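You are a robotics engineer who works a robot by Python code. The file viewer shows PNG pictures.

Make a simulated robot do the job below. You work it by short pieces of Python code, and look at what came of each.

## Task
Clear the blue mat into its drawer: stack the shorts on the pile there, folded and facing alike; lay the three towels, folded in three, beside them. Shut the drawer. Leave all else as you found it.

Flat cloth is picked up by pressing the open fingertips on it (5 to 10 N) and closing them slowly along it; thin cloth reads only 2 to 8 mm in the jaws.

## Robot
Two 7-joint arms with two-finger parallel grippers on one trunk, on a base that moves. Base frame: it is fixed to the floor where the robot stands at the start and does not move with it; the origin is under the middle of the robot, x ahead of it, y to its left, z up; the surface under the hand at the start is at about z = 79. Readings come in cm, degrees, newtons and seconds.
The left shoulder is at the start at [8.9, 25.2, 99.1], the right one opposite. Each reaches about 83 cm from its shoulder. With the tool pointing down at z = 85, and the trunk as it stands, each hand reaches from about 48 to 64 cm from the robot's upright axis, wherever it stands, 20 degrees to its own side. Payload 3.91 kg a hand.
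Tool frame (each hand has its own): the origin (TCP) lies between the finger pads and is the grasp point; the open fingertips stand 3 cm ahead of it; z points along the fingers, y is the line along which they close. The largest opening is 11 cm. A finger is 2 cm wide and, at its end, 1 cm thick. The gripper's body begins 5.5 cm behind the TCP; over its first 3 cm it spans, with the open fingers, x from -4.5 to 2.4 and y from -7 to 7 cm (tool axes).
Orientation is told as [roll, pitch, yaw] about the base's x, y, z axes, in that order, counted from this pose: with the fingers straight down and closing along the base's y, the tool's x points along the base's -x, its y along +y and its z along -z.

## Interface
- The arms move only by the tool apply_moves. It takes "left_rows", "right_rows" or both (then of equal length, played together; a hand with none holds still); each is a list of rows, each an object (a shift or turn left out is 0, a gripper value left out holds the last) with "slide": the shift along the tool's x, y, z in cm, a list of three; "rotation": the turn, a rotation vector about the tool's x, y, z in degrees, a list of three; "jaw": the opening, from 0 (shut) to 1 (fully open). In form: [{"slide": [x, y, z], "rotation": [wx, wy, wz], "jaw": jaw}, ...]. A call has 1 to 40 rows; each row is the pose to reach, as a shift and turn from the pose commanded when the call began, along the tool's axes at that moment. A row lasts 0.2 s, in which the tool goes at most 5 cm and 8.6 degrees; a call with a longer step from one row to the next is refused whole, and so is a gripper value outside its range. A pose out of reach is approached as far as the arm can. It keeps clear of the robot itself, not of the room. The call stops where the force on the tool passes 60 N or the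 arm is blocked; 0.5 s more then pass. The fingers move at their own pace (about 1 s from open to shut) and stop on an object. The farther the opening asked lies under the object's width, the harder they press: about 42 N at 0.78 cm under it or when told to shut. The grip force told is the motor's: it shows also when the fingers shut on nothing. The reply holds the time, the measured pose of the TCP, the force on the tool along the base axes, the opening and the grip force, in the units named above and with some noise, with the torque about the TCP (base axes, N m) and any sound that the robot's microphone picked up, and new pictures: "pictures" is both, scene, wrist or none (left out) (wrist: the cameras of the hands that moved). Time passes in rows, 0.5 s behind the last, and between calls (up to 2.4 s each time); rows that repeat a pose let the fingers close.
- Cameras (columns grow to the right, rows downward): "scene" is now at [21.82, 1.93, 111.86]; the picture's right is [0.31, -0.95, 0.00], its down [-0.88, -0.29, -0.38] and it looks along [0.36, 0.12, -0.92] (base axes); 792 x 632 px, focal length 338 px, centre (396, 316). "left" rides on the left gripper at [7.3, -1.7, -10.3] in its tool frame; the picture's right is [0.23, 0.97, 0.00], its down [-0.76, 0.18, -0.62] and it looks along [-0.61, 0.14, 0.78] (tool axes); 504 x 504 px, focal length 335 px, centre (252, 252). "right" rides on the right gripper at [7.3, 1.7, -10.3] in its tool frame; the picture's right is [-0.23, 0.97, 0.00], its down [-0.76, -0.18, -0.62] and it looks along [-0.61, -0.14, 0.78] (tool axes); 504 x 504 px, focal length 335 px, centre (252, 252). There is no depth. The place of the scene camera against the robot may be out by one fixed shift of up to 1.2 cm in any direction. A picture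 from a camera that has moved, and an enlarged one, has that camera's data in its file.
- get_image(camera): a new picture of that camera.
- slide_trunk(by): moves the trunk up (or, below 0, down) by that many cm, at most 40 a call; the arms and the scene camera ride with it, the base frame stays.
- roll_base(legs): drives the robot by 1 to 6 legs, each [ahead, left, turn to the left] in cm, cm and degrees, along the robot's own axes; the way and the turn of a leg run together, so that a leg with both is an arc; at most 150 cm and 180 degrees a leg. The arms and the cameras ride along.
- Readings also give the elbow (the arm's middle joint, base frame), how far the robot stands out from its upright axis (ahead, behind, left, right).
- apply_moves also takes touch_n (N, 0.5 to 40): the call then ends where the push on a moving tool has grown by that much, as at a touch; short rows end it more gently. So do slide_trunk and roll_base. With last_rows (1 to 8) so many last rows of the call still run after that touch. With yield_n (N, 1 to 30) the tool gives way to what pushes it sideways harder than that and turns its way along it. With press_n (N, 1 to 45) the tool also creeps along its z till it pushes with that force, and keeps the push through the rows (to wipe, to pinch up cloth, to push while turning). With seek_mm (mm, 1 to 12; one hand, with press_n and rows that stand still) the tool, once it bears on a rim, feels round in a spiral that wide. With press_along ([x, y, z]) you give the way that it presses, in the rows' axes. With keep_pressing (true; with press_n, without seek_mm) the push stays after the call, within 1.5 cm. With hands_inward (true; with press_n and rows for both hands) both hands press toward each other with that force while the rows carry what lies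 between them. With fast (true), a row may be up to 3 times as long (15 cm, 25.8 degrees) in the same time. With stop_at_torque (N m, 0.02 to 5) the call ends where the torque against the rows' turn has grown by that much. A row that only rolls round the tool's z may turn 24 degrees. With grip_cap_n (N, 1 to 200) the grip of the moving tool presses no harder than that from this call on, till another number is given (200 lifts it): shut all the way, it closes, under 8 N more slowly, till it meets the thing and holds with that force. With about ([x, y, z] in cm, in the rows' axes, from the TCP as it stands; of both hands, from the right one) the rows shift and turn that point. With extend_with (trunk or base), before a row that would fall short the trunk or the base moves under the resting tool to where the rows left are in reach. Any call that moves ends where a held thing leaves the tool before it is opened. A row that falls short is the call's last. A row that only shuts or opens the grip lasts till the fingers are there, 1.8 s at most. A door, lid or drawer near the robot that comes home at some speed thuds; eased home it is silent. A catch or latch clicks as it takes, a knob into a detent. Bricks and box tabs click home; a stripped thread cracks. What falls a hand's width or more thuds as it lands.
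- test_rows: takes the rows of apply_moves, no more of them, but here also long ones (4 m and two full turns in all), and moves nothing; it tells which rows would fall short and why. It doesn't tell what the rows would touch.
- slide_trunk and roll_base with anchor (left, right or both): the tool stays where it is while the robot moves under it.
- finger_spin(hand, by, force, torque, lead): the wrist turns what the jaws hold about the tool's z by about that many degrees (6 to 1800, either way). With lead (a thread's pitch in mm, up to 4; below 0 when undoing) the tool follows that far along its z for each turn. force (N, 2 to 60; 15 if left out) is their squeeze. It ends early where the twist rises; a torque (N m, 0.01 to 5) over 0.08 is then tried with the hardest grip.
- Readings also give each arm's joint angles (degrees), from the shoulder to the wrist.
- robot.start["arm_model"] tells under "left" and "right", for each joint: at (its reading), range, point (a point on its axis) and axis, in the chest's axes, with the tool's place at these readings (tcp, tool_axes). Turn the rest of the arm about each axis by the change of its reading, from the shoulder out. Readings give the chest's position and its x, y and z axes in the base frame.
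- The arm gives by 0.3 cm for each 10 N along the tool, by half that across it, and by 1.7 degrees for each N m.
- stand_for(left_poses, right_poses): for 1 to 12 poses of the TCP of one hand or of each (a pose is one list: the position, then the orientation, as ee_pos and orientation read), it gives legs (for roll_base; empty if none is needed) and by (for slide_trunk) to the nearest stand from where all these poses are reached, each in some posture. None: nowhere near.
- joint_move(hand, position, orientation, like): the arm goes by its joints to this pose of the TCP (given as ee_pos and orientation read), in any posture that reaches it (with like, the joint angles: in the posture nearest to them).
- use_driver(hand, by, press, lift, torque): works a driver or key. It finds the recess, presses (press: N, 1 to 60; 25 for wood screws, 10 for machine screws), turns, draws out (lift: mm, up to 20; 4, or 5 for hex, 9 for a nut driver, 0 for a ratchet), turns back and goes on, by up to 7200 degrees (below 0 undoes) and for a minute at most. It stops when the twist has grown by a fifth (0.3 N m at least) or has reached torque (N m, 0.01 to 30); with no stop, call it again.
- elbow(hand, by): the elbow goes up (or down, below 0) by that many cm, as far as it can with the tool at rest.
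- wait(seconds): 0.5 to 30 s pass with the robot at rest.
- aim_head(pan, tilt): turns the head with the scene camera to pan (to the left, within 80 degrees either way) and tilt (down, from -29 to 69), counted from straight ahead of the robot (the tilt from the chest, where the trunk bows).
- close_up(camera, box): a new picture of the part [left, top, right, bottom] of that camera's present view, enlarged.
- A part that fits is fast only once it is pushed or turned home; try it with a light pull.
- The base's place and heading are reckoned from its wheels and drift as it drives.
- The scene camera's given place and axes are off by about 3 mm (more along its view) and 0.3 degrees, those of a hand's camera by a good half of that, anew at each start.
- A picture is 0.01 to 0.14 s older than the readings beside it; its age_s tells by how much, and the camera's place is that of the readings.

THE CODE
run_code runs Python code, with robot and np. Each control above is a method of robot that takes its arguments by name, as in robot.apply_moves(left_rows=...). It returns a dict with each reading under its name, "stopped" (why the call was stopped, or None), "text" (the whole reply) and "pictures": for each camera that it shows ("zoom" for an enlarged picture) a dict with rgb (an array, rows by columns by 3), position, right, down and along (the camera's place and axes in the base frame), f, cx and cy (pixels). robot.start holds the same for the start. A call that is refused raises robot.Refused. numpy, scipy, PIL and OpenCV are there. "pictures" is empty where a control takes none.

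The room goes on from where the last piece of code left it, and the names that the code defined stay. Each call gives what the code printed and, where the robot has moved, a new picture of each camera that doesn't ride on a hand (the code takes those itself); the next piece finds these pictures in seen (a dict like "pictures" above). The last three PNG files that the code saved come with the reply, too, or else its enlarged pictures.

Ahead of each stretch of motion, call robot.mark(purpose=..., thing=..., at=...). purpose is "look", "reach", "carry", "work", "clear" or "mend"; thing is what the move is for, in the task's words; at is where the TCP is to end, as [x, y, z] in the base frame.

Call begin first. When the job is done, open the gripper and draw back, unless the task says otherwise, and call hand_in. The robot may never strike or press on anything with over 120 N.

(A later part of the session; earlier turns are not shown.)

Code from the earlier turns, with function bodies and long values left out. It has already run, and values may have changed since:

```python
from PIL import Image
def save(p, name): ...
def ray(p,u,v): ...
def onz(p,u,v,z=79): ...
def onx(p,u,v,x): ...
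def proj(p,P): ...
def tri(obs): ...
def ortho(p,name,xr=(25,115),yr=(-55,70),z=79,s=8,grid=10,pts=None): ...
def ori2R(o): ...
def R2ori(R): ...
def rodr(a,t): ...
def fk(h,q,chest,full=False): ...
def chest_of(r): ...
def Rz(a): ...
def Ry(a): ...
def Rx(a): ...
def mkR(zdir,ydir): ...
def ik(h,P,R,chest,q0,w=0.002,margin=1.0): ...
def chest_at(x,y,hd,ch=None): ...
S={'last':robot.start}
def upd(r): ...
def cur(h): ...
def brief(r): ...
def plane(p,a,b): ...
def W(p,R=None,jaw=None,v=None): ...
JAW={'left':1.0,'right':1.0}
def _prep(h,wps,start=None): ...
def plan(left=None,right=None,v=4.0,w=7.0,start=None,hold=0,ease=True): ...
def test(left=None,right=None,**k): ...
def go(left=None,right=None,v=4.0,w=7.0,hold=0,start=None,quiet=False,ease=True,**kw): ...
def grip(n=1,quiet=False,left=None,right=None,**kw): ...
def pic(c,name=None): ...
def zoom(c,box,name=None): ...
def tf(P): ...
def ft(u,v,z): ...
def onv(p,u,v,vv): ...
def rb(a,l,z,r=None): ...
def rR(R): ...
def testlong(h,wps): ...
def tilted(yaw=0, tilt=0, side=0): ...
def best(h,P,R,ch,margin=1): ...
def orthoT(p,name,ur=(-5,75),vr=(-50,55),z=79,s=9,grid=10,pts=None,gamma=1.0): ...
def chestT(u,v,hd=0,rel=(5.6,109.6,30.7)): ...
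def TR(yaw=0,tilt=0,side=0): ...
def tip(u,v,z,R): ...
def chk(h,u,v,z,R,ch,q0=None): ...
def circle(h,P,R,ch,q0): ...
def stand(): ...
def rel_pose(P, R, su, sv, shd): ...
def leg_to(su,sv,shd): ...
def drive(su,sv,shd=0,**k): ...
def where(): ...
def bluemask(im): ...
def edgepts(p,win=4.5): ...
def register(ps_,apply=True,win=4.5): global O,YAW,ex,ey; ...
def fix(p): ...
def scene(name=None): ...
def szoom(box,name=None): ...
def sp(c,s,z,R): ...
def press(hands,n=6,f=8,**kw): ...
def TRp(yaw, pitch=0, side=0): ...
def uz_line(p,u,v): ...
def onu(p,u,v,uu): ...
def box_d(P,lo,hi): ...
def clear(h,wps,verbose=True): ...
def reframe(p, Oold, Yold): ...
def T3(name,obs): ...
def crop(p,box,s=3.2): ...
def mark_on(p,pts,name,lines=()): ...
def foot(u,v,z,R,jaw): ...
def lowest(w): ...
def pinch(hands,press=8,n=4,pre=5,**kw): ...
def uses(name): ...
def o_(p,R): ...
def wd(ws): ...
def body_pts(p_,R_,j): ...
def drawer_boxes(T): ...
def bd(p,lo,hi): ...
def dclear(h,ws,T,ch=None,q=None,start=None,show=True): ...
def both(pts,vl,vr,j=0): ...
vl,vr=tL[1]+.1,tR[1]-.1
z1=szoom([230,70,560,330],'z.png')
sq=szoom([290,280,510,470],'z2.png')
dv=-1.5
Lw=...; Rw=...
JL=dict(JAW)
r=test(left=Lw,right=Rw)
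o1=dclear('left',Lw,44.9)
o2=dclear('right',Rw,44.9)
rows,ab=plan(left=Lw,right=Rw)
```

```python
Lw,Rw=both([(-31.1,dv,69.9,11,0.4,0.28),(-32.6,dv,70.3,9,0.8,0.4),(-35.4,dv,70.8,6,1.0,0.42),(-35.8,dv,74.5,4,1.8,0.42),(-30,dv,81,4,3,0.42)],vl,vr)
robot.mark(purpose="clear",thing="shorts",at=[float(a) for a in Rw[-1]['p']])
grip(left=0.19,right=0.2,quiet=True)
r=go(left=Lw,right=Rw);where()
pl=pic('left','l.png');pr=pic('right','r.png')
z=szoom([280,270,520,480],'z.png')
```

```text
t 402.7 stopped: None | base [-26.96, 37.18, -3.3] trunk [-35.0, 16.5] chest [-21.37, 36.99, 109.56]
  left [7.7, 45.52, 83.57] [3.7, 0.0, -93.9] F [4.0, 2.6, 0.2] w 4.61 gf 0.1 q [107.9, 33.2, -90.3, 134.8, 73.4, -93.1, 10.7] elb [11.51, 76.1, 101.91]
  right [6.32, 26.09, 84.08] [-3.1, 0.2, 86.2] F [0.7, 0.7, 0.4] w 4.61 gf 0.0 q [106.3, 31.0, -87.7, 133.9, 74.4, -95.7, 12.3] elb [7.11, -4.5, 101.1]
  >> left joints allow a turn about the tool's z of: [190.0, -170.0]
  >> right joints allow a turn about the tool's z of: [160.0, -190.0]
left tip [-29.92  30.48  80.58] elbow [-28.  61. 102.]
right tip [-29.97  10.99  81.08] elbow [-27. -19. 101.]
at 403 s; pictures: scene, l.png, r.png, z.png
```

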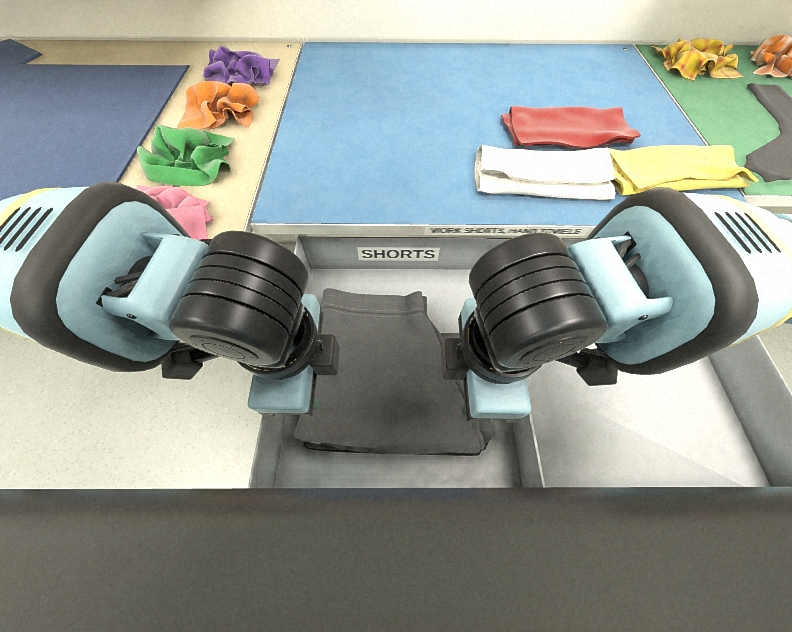

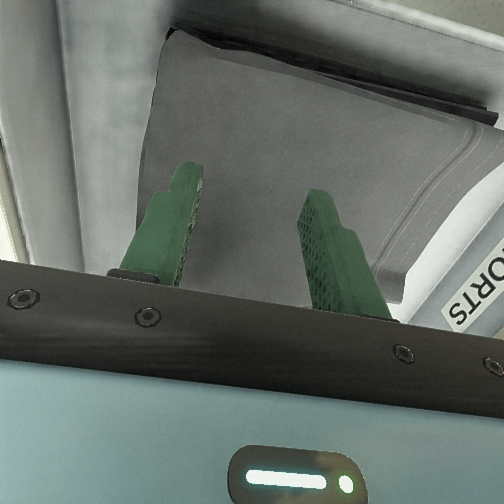

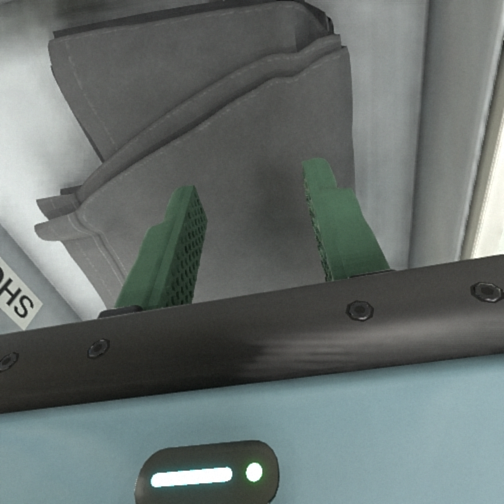

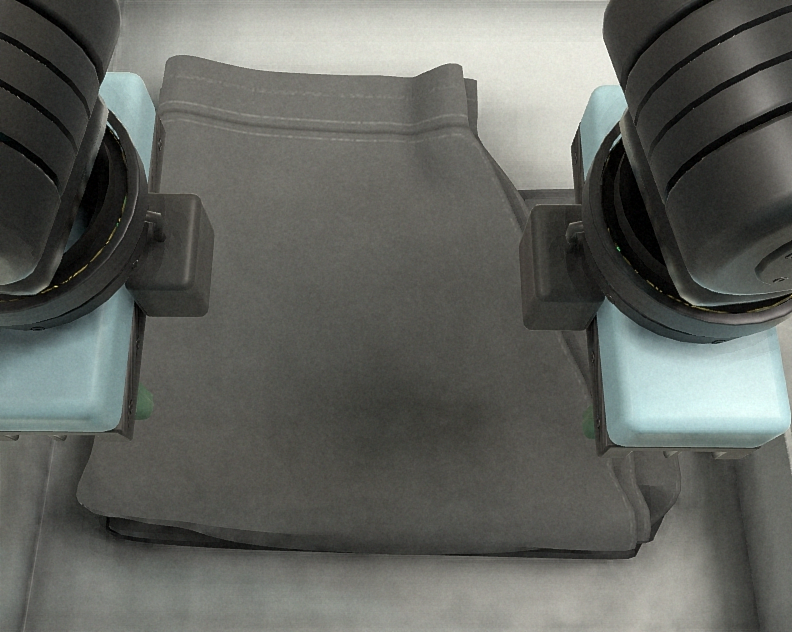

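```python
s2=scene()
zw=szoom([465,95,645,215],'zw.png')
zy=szoom([590,110,770,215],'zy.png')
za=szoom([465,70,770,230],'za.png')
a=orthoT(za,'o.png',ur=(0,42),vr=(-52,10),z=80.5,s=15,grid=5)
Image.open('zw.png').save('zw.png');Image.open('zy.png').save('zy.png');Image.open('o.png').save('o.png')
```

```text
at 403 s; pictures: zw.png, zy.png, o.png
```

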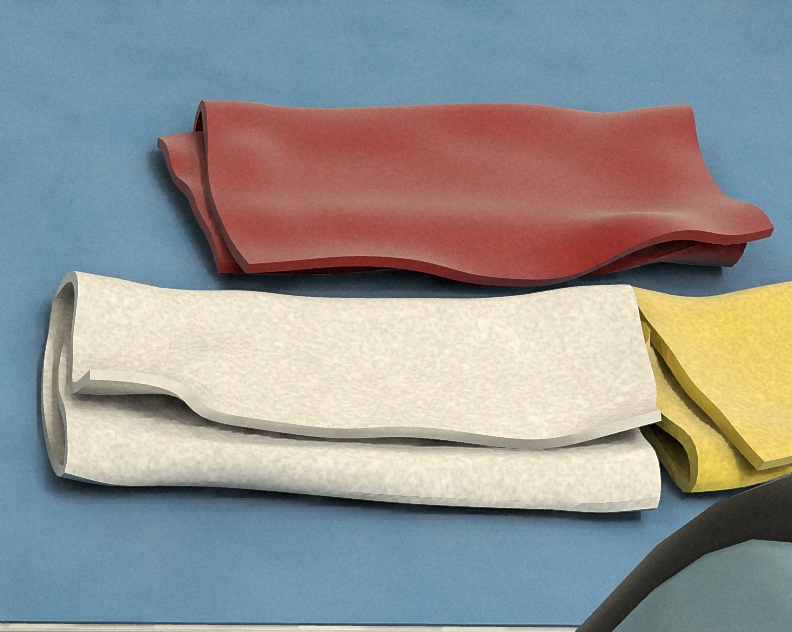

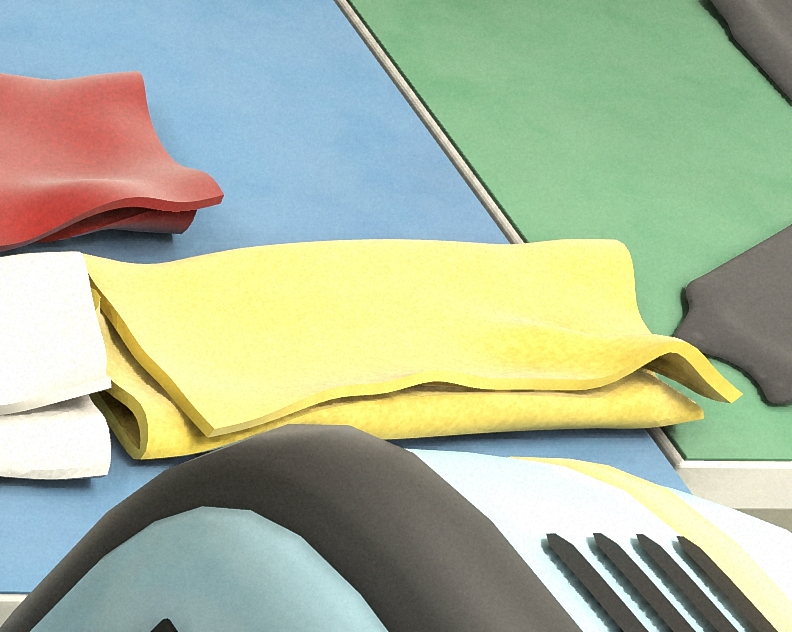

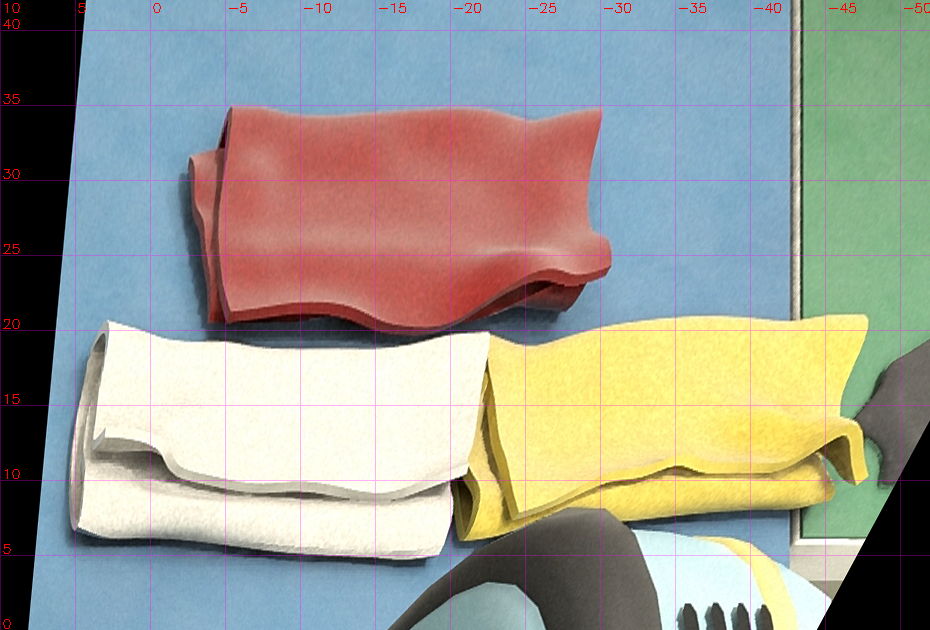

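```python
RW=TRp(0,22)
uW,vW=14.3,-1.7
Rw=[W(tip(-17,7,88,TRp(55,12)),TRp(55,12),0.55),W(tip(3,0.5,89,TRp(12,20)),TRp(12,20),0.68),W(tip(uW-2,vW,85,RW),RW,0.68,v=2.5)]
RLk=TRp(-90,4)
Lw=[W(tip(-29.5,33,84,RLk),RLk),W(tip(-29,38,87,RLk),RLk),W(tip(-29,39,88,RLk),RLk)]
r=test(right=Rw,left=Lw)
path=[(uW,vW,79.8,22),(uW,vW+2,84,22),(10,-4,97,22),(-19,-30,90,18),(-19,-32,82,16),(-19,-17,66,15),(-19,-13,66,15)]
print(testlong('right',Rw+[W(tip(u,v,z,TRp(0,pt)),TRp(0,pt)) for u,v,z,pt in path])['text'])
o=dclear('right',Rw,44.9)
q=o[2];ch=chest_of(S['last'])
for u,v,z,pt in path: q=chk('right',u,v,z,TRp(0,pt),ch,q)
```

```text
rows 17
every row is in reach
every row is in reach
right hand [12.3 12.9 13.6 14.3 14.8 14.9 14.1 12.4 11.2 10.4  9.6  9.3  9.2  8.5  7.5  6.2  5.6] 
  arm [23. 24. 25. 26. 26. 26. 26. 26. 26. 26. 25. 25. 24. 23. 22. 20. 20.] q [112.  20. -75.  49.  65. -74.  29.] elb [-24. -14. 104.]
right (14.3, -1.7, 79.8) [109.  12. -75.  31.  65. -66.  21.] err 0.0 0.0 elb [-24.  -9. 103.] wr [  6.  -2. 100.]
right (14.3, 0.30000000000000004, 84) [113.  11. -74.  34.  65. -71.  23.] err 0.0 0.0 elb [-24.  -9. 105.] wr [  6.   0. 104.]
right (10, -4, 97) [121.  26. -72.  58.  69. -87.  30.] err 0.0 0.0 elb [-25. -17. 110.] wr [  2.  -4. 117.]
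right (-19, -30, 90) [115.  94. -80. 115.  85. -77.  22.] err 0.0 0.0 elb [-55. -39. 109.] wr [-26. -30. 111.]
right (-19, -32, 82) [108.  93. -88. 110.  82. -65.  20.] err 0.0 0.0 elb [-55. -39. 108.] wr [-25. -32. 103.]
right (-19, -17, 66) [ 90.  71. -94. 114.  52. -55.  56.] err 0.0 0.0 elb [-45. -36. 101.] wr [-25. -17.  87.]
right (-19, -13, 66) [ 90.  67. -94. 116.  49. -60.  62.] err 0.0 0.0 elb [-43. -34. 100.] wr [-25. -13.  87.]
at 403 s; pictures: scene
```

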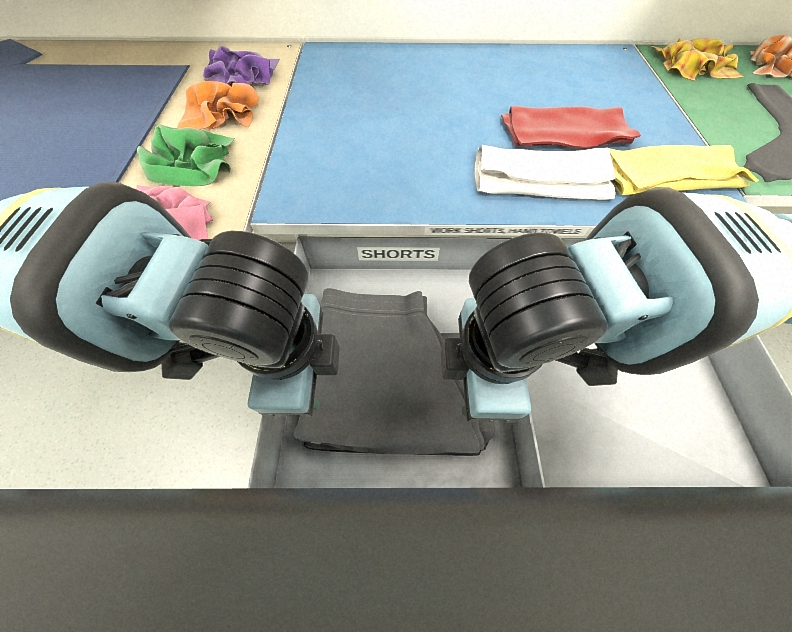

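```python
robot.mark(purpose="reach",thing="white towel",at=[float(a) for a in tip(uW,vW,80,RW)])
r=go(right=Rw,left=Lw);where()
pr=pic('right','r0.png')
mark_on(pr,[(uW,vW,81.5)],'r.png',lines=foot(uW,vW,81.5,RW,0.68))
orthoT(pr,'o.png',ur=(0,28),vr=(-24,12),z=81.3,s=20,grid=5)
z=szoom([280,270,520,480],'z.png')
Image.open('r.png').save('r.png')
```

```text
t 406.5 stopped: None | base [-26.96, 37.18, -3.3] trunk [-35.0, 16.5] chest [-21.38, 36.99, 109.56]
  left [9.15, 53.9, 90.95] [3.9, -0.1, -94.4] F [4.1, 2.8, 0.1] w 4.61 gf 0.0 q [116.1, 51.3, -81.8, 140.8, 87.7, -95.0, -2.0] elb [6.3, 84.8, 107.09]
  right [46.49, 10.46, 87.62] [-0.3, -21.8, -4.1] F [-0.4, 0.4, -0.1] w 7.39 gf 0.0 q [111.6, 20.0, -74.6, 49.2, 64.7, -74.4, 29.4] elb [10.27, 1.2, 104.21]
  >> left joints allow a turn about the tool's z of: [170.0, -170.0]
  >> right joints allow a turn about the tool's z of: [150.0, -200.0]
left tip [-29.05  38.93  87.96] elbow [-34.  70. 107.]
right tip [12.15 -1.8  84.83] elbow [-24. -14. 104.]
at 406 s; pictures: scene, o.png, z.png, r.png
```

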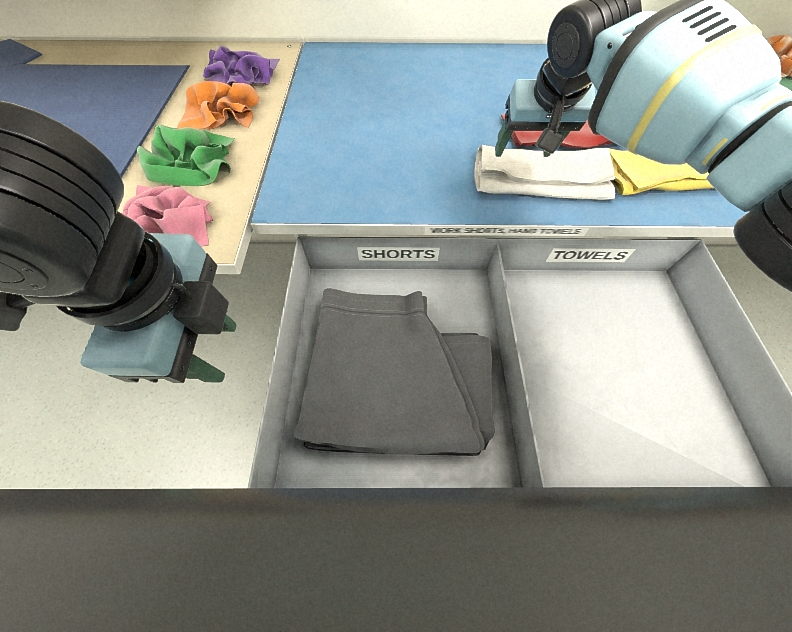

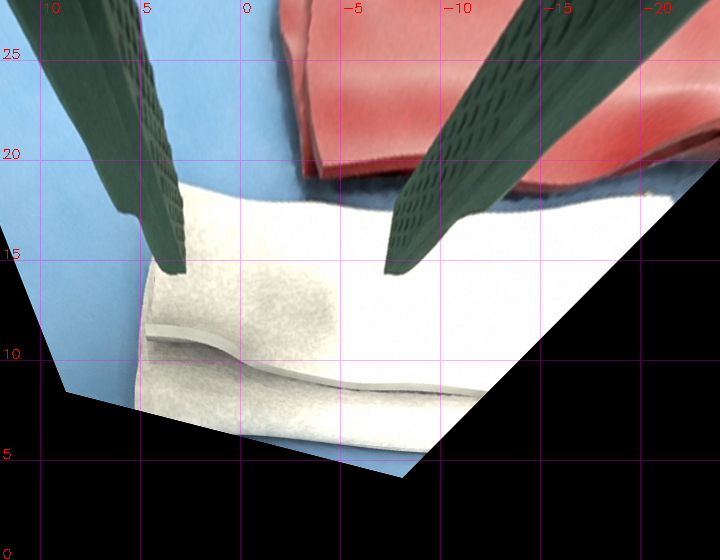

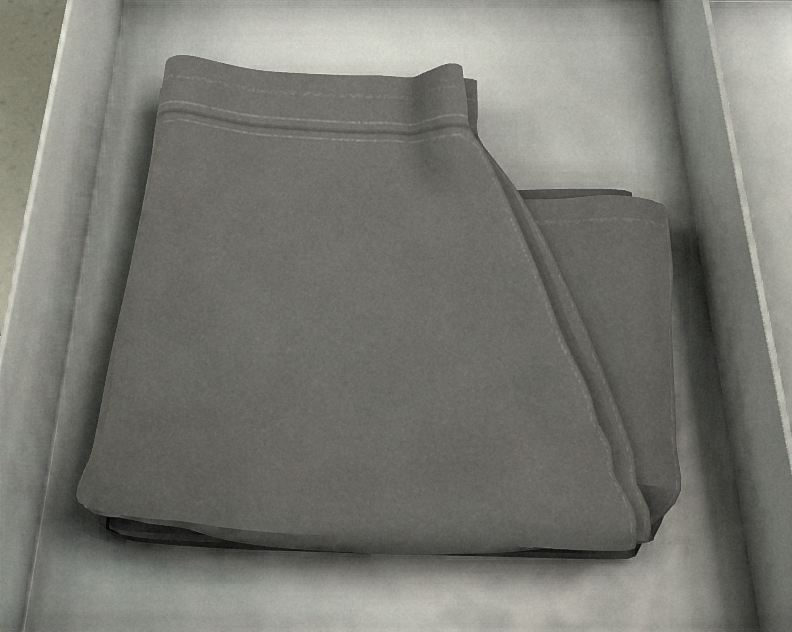

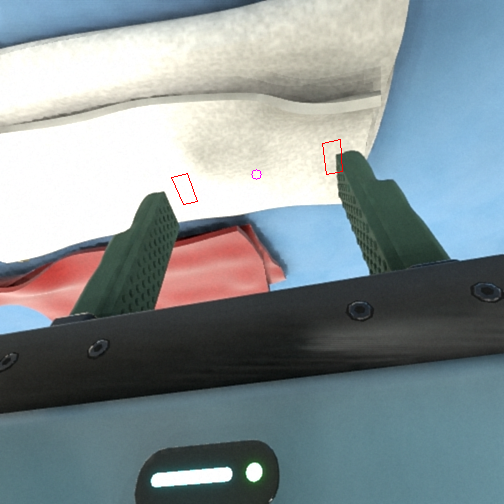

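```python
vW=-1.45
r=go(right=[W(tip(13.0,vW,82.0,RW),RW,0.68,v=1.2)],quiet=True)
r=pinch(['right'],press=9,n=5,pre=6)
pr=pic('right','r.png')
z=szoom([465,95,645,215],'z.png')
```

```text
t 412.3 stopped: None | base [-26.97, 37.18, -3.3] trunk [-35.0, 16.5] chest [-21.47, 37.04, 109.56]
  left [9.16, 53.93, 90.96] [4.0, -0.1, -94.4] F [3.9, 2.9, 0.2] w 4.61 gf 0.1 q [116.1, 51.3, -81.8, 140.6, 87.7, -95.0, -2.1] elb [6.29, 84.8, 107.0]
  right [48.33, 10.64, 83.57] [0.0, -22.6, -4.2] F [-0.1, -0.5, 9.8] w 1.01 gf 39.3 q [109.1, 13.8, -73.5, 36.0, 63.6, -67.8, 23.5] elb [11.01, 4.7, 102.7]
  >> right joints allow a turn about the tool's z of: [150.0, -190.0]
left tip [-29.03  38.96  87.97] elbow [-34.  70. 107.]
right tip [14.01 -1.48 80.8 ] elbow [-24. -10. 103.]
at 412 s; pictures: scene, r.png, z.png
```

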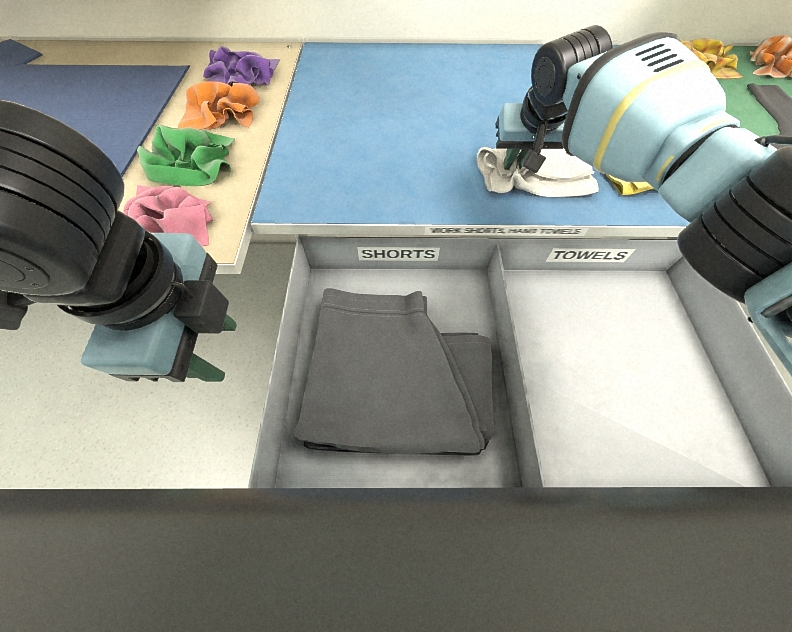

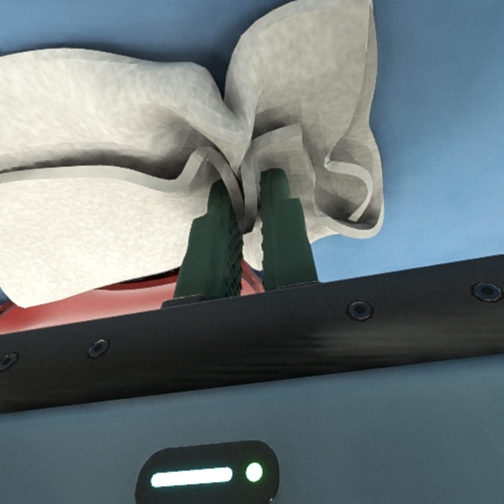

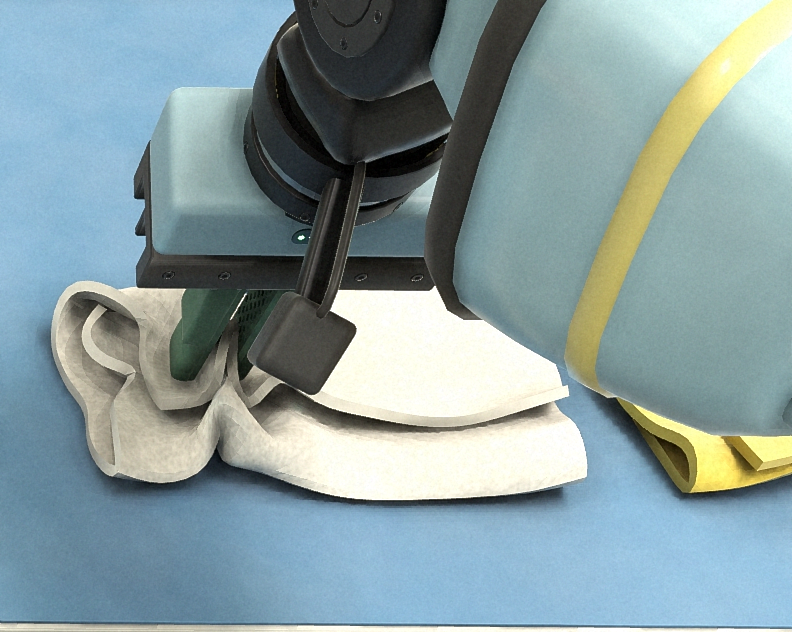

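```python
R20=TRp(0,20)
Rw=[W(tip(13.6,-1.3,85,RW),RW,0,v=2),W(tip(12,-2.5,93,RW),RW,0),W(tip(7,-5.5,99.5,RW),RW,0),W(tip(-6,-15,99.5,RW),RW,0),W(tip(-17,-27,92,R20),R20,0)]
r=test(right=Rw,v=2.8)
if 'every row' in r['text']:
    robot.mark(purpose="carry",thing="white towel",at=[float(a) for a in tip(-19,-16,66,R20)])
    r=go(right=Rw,v=2.8);where()
    pr=pic('right','r.png')
    s3=scene();c=proj(s3,ft(-17,-27,84));print(c)
    z=szoom([int(max(0,min(792-240,c[0]-120))),int(c[1]-110),int(max(240,min(792,c[0]+120))),int(c[1]+100)],'z.png')
```

```text
rows 22
every row is in reach
t 417.1 stopped: None | base [-26.96, 37.18, -3.3] trunk [-35.0, 16.5] chest [-21.38, 37.01, 109.63]
  left [9.21, 53.95, 90.95] [3.9, -0.1, -94.3] F [3.8, 2.9, 0.0] w 4.61 gf 0.0 q [115.9, 51.3, -81.9, 140.6, 87.6, -94.9, -2.1] elb [6.3, 84.8, 107.12]
  right [15.83, -12.76, 94.36] [0.2, -19.4, -3.7] F [-0.3, 0.3, -0.3] w 0.91 gf 34.9 q [102.3, 89.3, -64.9, 115.7, 84.1, -78.7, 27.2] elb [-19.7, -21.62, 108.82]
  >> right joints allow a turn about the tool's z of: [140.0, -200.0]
left tip [-28.99  38.98  87.96] elbow [-34.  70. 107.]
right tip [-16.93 -27.08  91.53] elbow [-53. -38. 109.]
[733.51 288.86]
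at 417 s; pictures: scene, r.png, z.png
```

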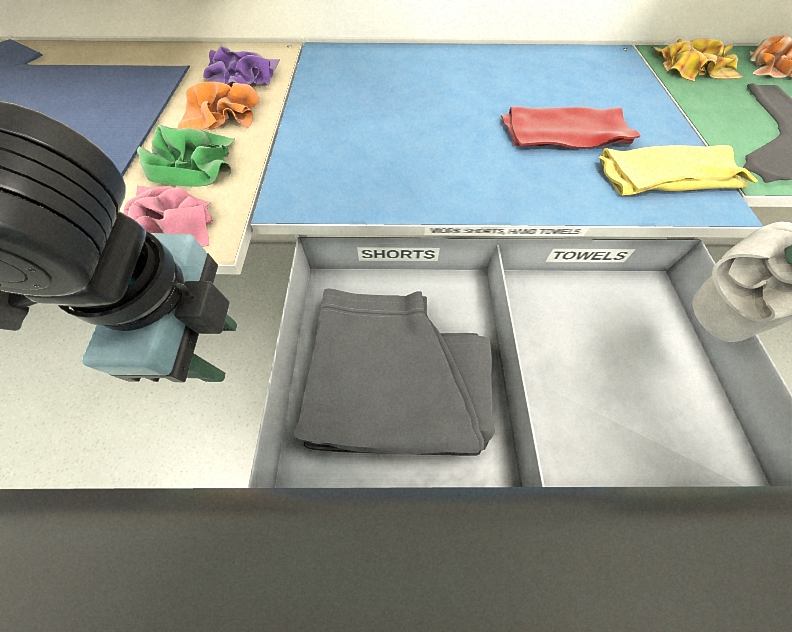

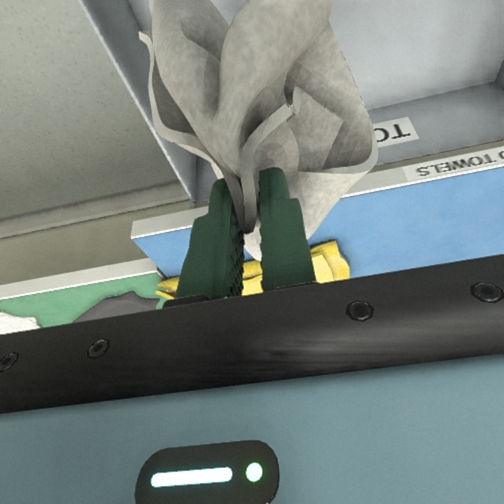

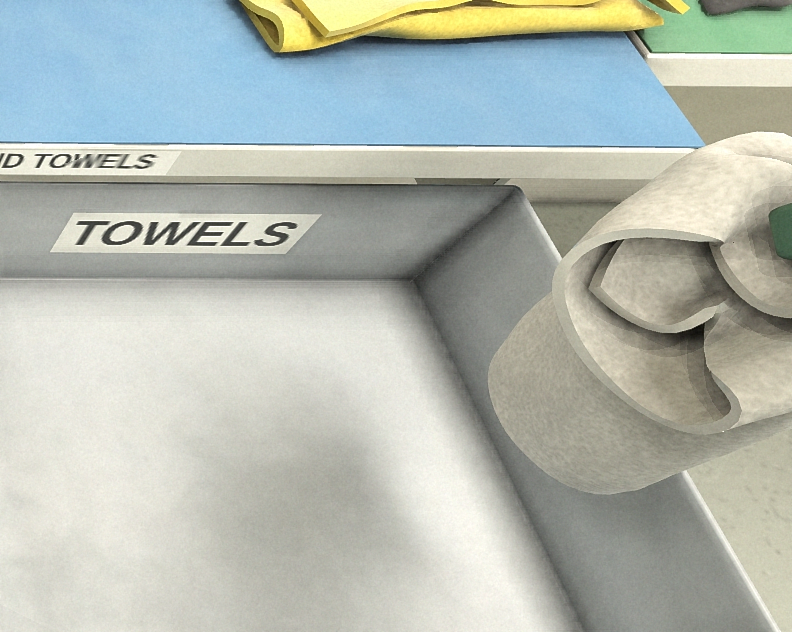

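```python
r=upd(robot.aim_head(pan=-35,tilt=55))
s3=scene();c=proj(s3,ft(-17,-27,82));print(c,tf(s3['position']))
z3=szoom([int(c[0]-110),int(c[1]-90),int(c[0]+110),int(c[1]+90)],'z.png')
pr=pic('right','r.png')
```

```text
[501.2  234.63] [-45.02  15.11 123.51]
at 419 s; pictures: scene, z.png, r.png
```

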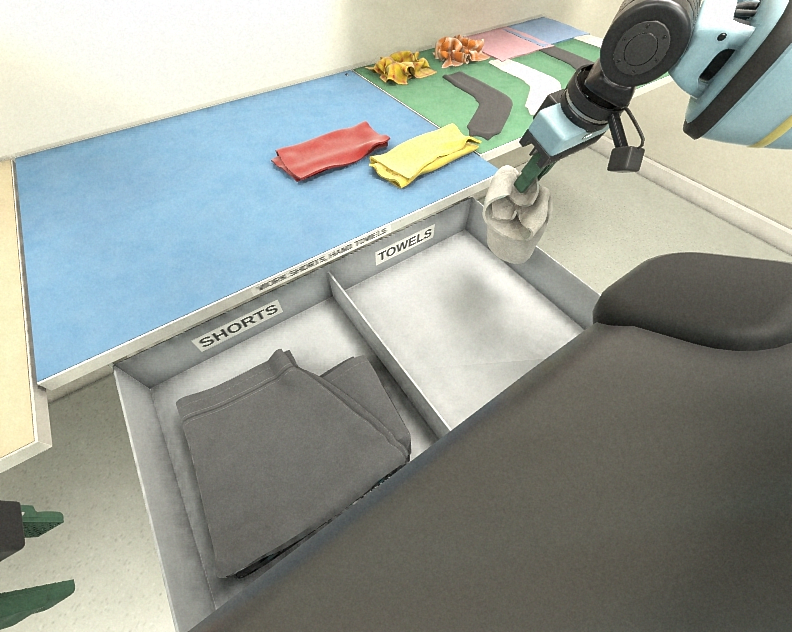

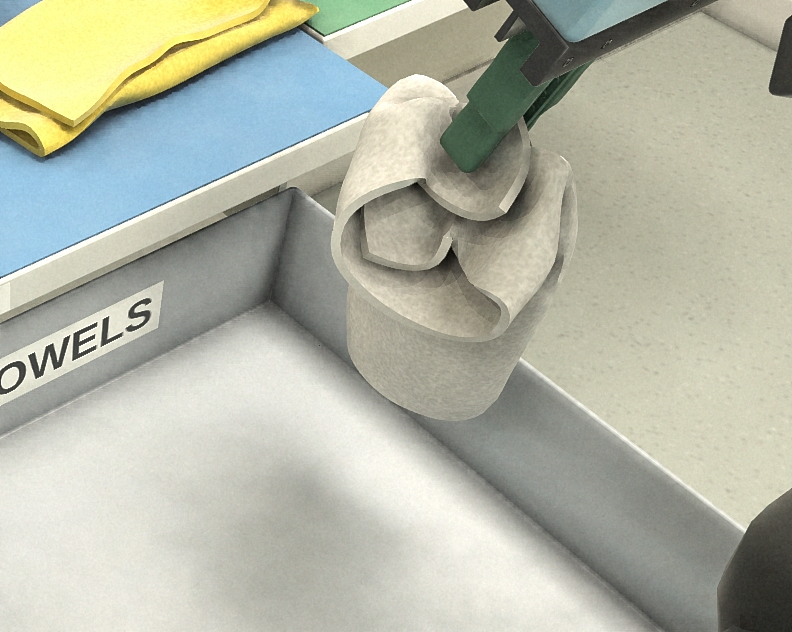

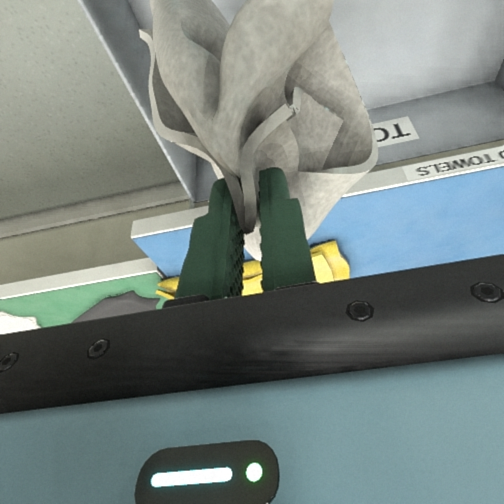

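```python
for nm,px in (('low rim mid',(425,416)),('low rim L',(350,360)),('low rim R',(490,402)),('top rim mid',(400,318)),('top rim L',(335,230)),('top rim R',(505,325))):
    print(nm,[tf(onv(z3,*px,vv)).round(1).tolist() for vv in (-20,-22,-24,-26,-28)])
T3('top rim flap corner',[(z3,503,208),(pr,296,103)])
T3('inner flap corner',[(z3,362,258),(pr,366,128)])
```

```text
low rim mid [[-24.6, -20.0, 85.5], [-23.5, -22.0, 83.3], [-22.3, -24.0, 81.2], [-21.1, -26.0, 79.0], [-20.0, -28.0, 76.8]]
low rim L [[-20.0, -20.0, 85.2], [-18.6, -22.0, 83.0], [-17.1, -24.0, 80.8], [-15.7, -26.0, 78.6], [-14.3, -28.0, 76.5]]
low rim R [[-27.2, -20.0, 88.5], [-26.1, -22.0, 86.5], [-25.1, -24.0, 84.5], [-24.1, -26.0, 82.5], [-23.1, -28.0, 80.5]]
top rim mid [[-21.8, -20.0, 89.0], [-20.5, -22.0, 87.1], [-19.2, -24.0, 85.1], [-17.9, -26.0, 83.1], [-16.5, -28.0, 81.2]]
top rim L [[-17.3, -20.0, 90.7], [-15.7, -22.0, 88.8], [-14.1, -24.0, 86.9], [-12.5, -26.0, 85.0], [-11.0, -28.0, 83.2]]
top rim R [[-26.4, -20.0, 92.0], [-25.4, -22.0, 90.2], [-24.3, -24.0, 88.5], [-23.2, -26.0, 86.7], [-22.2, -28.0, 84.9]]
top rim flap corner [-21.8 -24.7  92.5] 0.8
inner flap corner [-17.7 -21.5  89.2] 7.2
at 419 s; pictures: none, as the robot has not moved
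```

```python
Rw=[W(tip(u,v,z,R20),R20,0,sp) for u,v,z,sp in [(-19.3,-25.8,86.5,2),(-19.3,-24.6,83.3,1.6),(-19.3,-21,79.8,1.7),(-19.2,-17.2,75.2,1.7),(-19.1,-14.7,70.5,1.6),(-19.1,-14,67.2,1.2)]]
r=test(right=Rw);o=dclear('right',Rw,44.9)
if 'every row' in r['text'] and o[0].min()>1.5:
    r=go(right=Rw);where()
    pr=pic('right','r.png')
    s3=scene();c=proj(s3,ft(-20,-20,66))
    z3=szoom([int(c[0]-110),int(c[1]-90),int(c[0]+110),int(c[1]+90)],'z.png')
```

```text
rows 19
every row is in reach
right hand [19.5 18.3 17.3 16.6 16.  15.9 16.4 16.6 15.7 14.8 14.  13.2 11.6 10.1  8.8  7.8  7.1  6.7  6.6] 
  arm [27. 27. 26. 25. 24. 24. 23. 22. 21. 20. 19. 18. 17. 16. 15. 14. 14. 13. 13.] q [ 81.  70. -84. 120.  43. -59.  63.] elb [-45. -35. 100.]
t 423.7 stopped: None | base [-26.96, 37.18, -3.3] trunk [-35.0, 16.5] chest [-21.4, 37.03, 109.58]
  left [9.18, 53.96, 90.95] [3.9, -0.1, -94.4] F [4.1, 2.9, 0.2] w 4.61 gf 0.1 q [116.0, 51.3, -81.8, 140.6, 87.6, -94.9, -2.1] elb [6.31, 84.71, 107.1]
  right [14.67, 0.45, 70.25] [0.0, -20.5, -4.3] F [0.5, 0.7, 5.8] w 0.94 gf 35.0 q [81.1, 70.5, -84.0, 119.9, 42.5, -59.2, 63.1] elb [-12.1, -19.21, 99.91]
  >> right joints allow a turn about the tool's z of: [200.0, -260.0]
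left tip [-29.02  38.99  87.96] elbow [-34.  69. 107.]
right tip [-18.95 -14.    67.44] elbow [-45. -35. 100.]
at 424 s; pictures: scene, r.png, z.png
```

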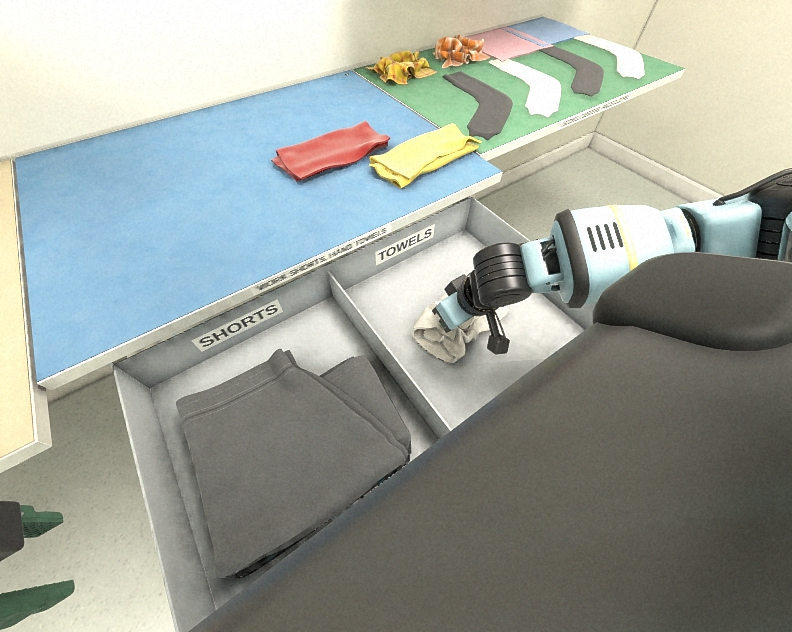

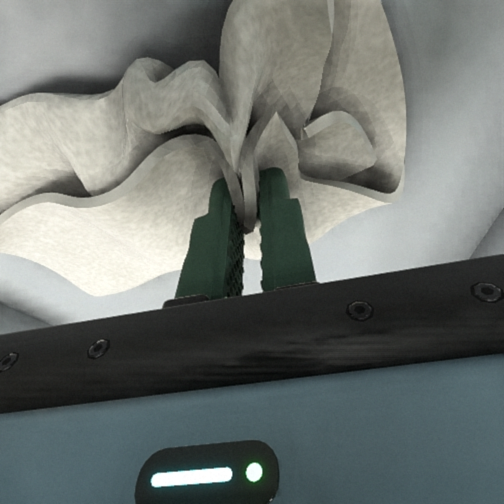

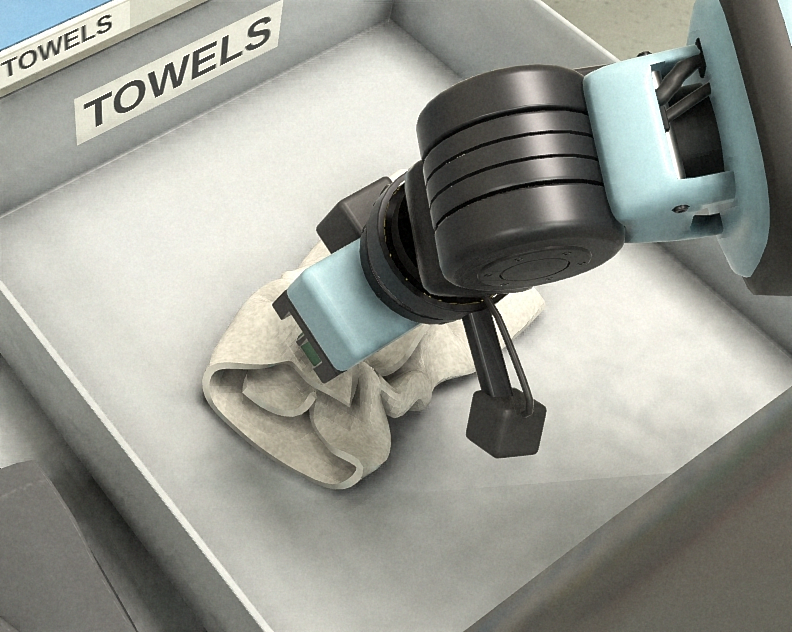

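```python
a=orthoT(z3,None,ur=(-36,-4),vr=(-40,0),z=66,s=15,grid=5)
b=orthoT(pr,None,ur=(-36,-4),vr=(-40,0),z=66.3,s=15,grid=5)
Image.fromarray(np.hstack([a,b])).save('o.png')
```

```text
at 424 s; pictures: o.png
```

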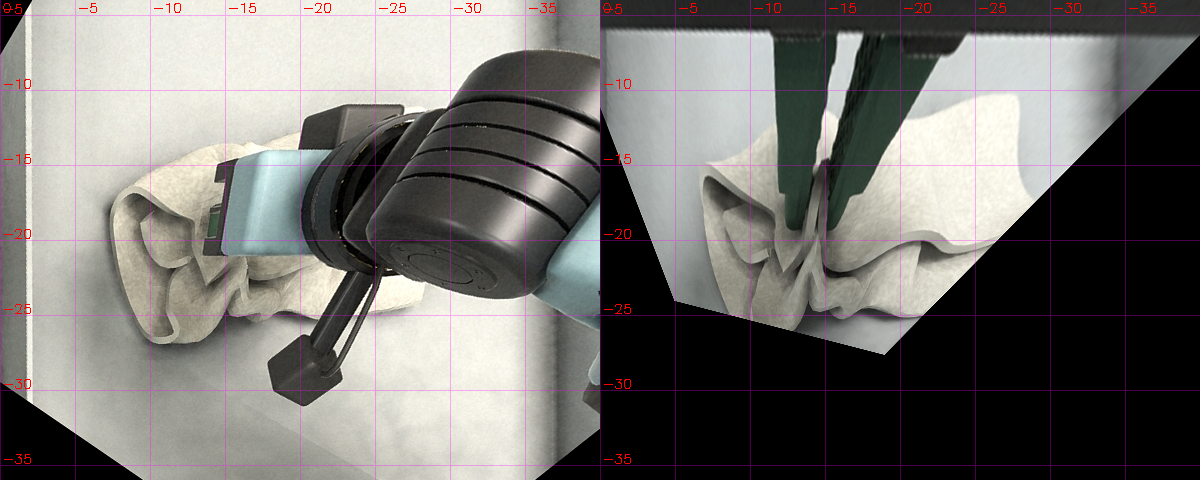

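```python
robot.mark(purpose="clear",thing="white towel",at=[float(a) for a in tip(-19,-13,75,R20)])
n=7
rows=[dict(jaw=float(j),slide=[0,float(s),0]) for j,s in zip(np.linspace(0.16,0.78,n),np.linspace(0.15,1.0,n))]
rows+= [dict(rows[-1])]
r=upd(robot.apply_moves(right_rows=rows,press_n=6));JAW['right']=0.78;brief(r);where()
pr=pic('right','r.png')
z3=szoom([int(c[0]-110),int(c[1]-90),int(c[0]+110),int(c[1]+90)],'z.png')
```

```text
t 425.5 stopped: None | base [-26.96, 37.18, -3.3] trunk [-35.0, 16.5] chest [-21.4, 37.02, 109.58]
  left [9.19, 53.95, 90.96] [3.9, -0.1, -94.4] F [4.0, 2.9, 0.3] w 4.61 gf 0.0 q [116.0, 51.3, -81.8, 140.6, 87.7, -94.9, -2.0] elb [6.31, 84.71, 107.1]
  right [14.78, 1.41, 69.7] [-0.3, -20.2, -3.8] F [-1.2, 0.1, 3.0] w 8.57 gf 0.0 q [80.6, 68.7, -84.0, 119.5, 41.6, -60.3, 63.8] elb [-11.41, -18.8, 99.2]
  >> right joints allow a turn about the tool's z of: [200.0, -260.0]
left tip [-29.01  38.98  87.97] elbow [-34.  69. 107.]
right tip [-18.93 -13.04  66.88] elbow [-45. -35.  99.]
at 426 s; pictures: scene, r.png, z.png
```

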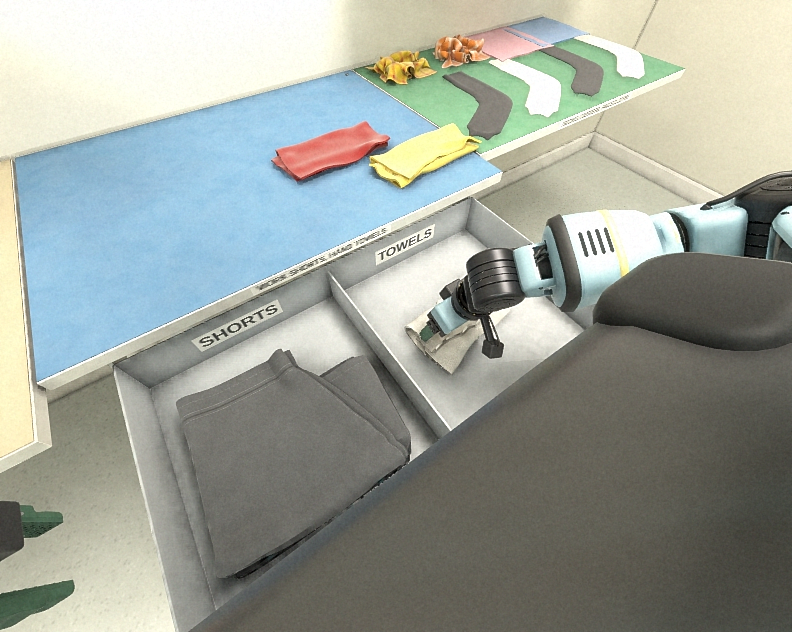

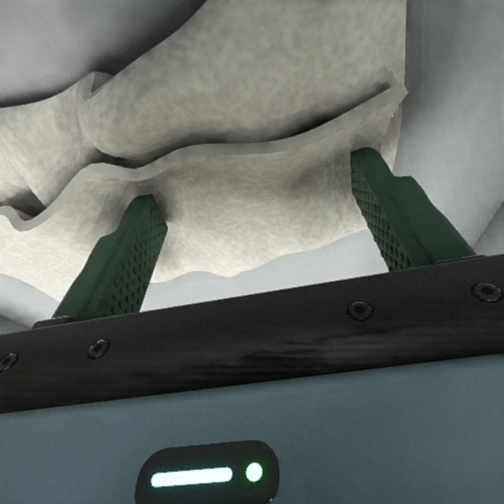

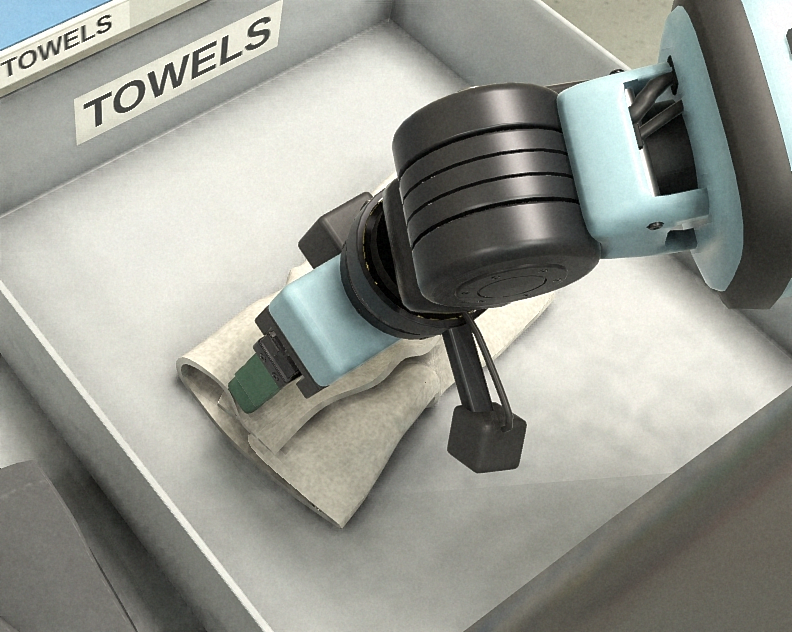

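```python
Rw=[W(tip(-19.6,-13,70.5,R20),R20,0.78,1.8),W(tip(-14,-14,80,R20),R20,0.72),W(tip(-8,-14,87,TRp(0,22)),TRp(0,22),0.68)]
r=test(right=Rw);o=dclear('right',Rw,44.9)
if 'every row' in r['text']:
    r=go(right=Rw,v=3);where()
    pr=pic('right','r.png')
    z3=szoom([int(c[0]-110),int(c[1]-90),int(c[0]+110),int(c[1]+90)],'z.png')
    orthoT(z3,'o.png',ur=(-40,0),vr=(-40,0),z=66.8,s=16,grid=5)
```

```text
rows 9
every row is in reach
right hand [ 5.6  6.   7.   7.8  8.8 10.5 11.5 10.9 11. ] 
  arm [12. 14. 15. 17. 19. 21. 21. 22. 22.] q [104.  64. -71. 111.  69. -81.  46.] elb [-40. -34. 105.]
t 428.1 stopped: None | base [-26.96, 37.18, -3.3] trunk [-35.0, 16.5] chest [-21.38, 37.0, 109.62]
  left [9.2, 53.93, 90.95] [3.9, -0.1, -94.4] F [4.1, 3.0, 0.3] w 4.61 gf 0.2 q [115.9, 51.2, -81.9, 140.6, 87.6, -94.9, -2.1] elb [6.31, 84.71, 107.1]
  right [25.6, -0.47, 89.69] [0.3, -21.7, -4.2] F [-0.3, 0.5, -0.3] w 7.49 gf 0.1 q [102.6, 64.2, -69.7, 110.4, 68.8, -80.8, 45.7] elb [-6.4, -17.91, 104.31]
  >> right joints allow a turn about the tool's z of: [130.0, -220.0]
left tip [-29.    38.96  87.96] elbow [-34.  69. 107.]
right tip [ -7.93 -14.14  86.9 ] elbow [-40. -34. 104.]
at 428 s; pictures: scene, r.png, z.png, o.png
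```

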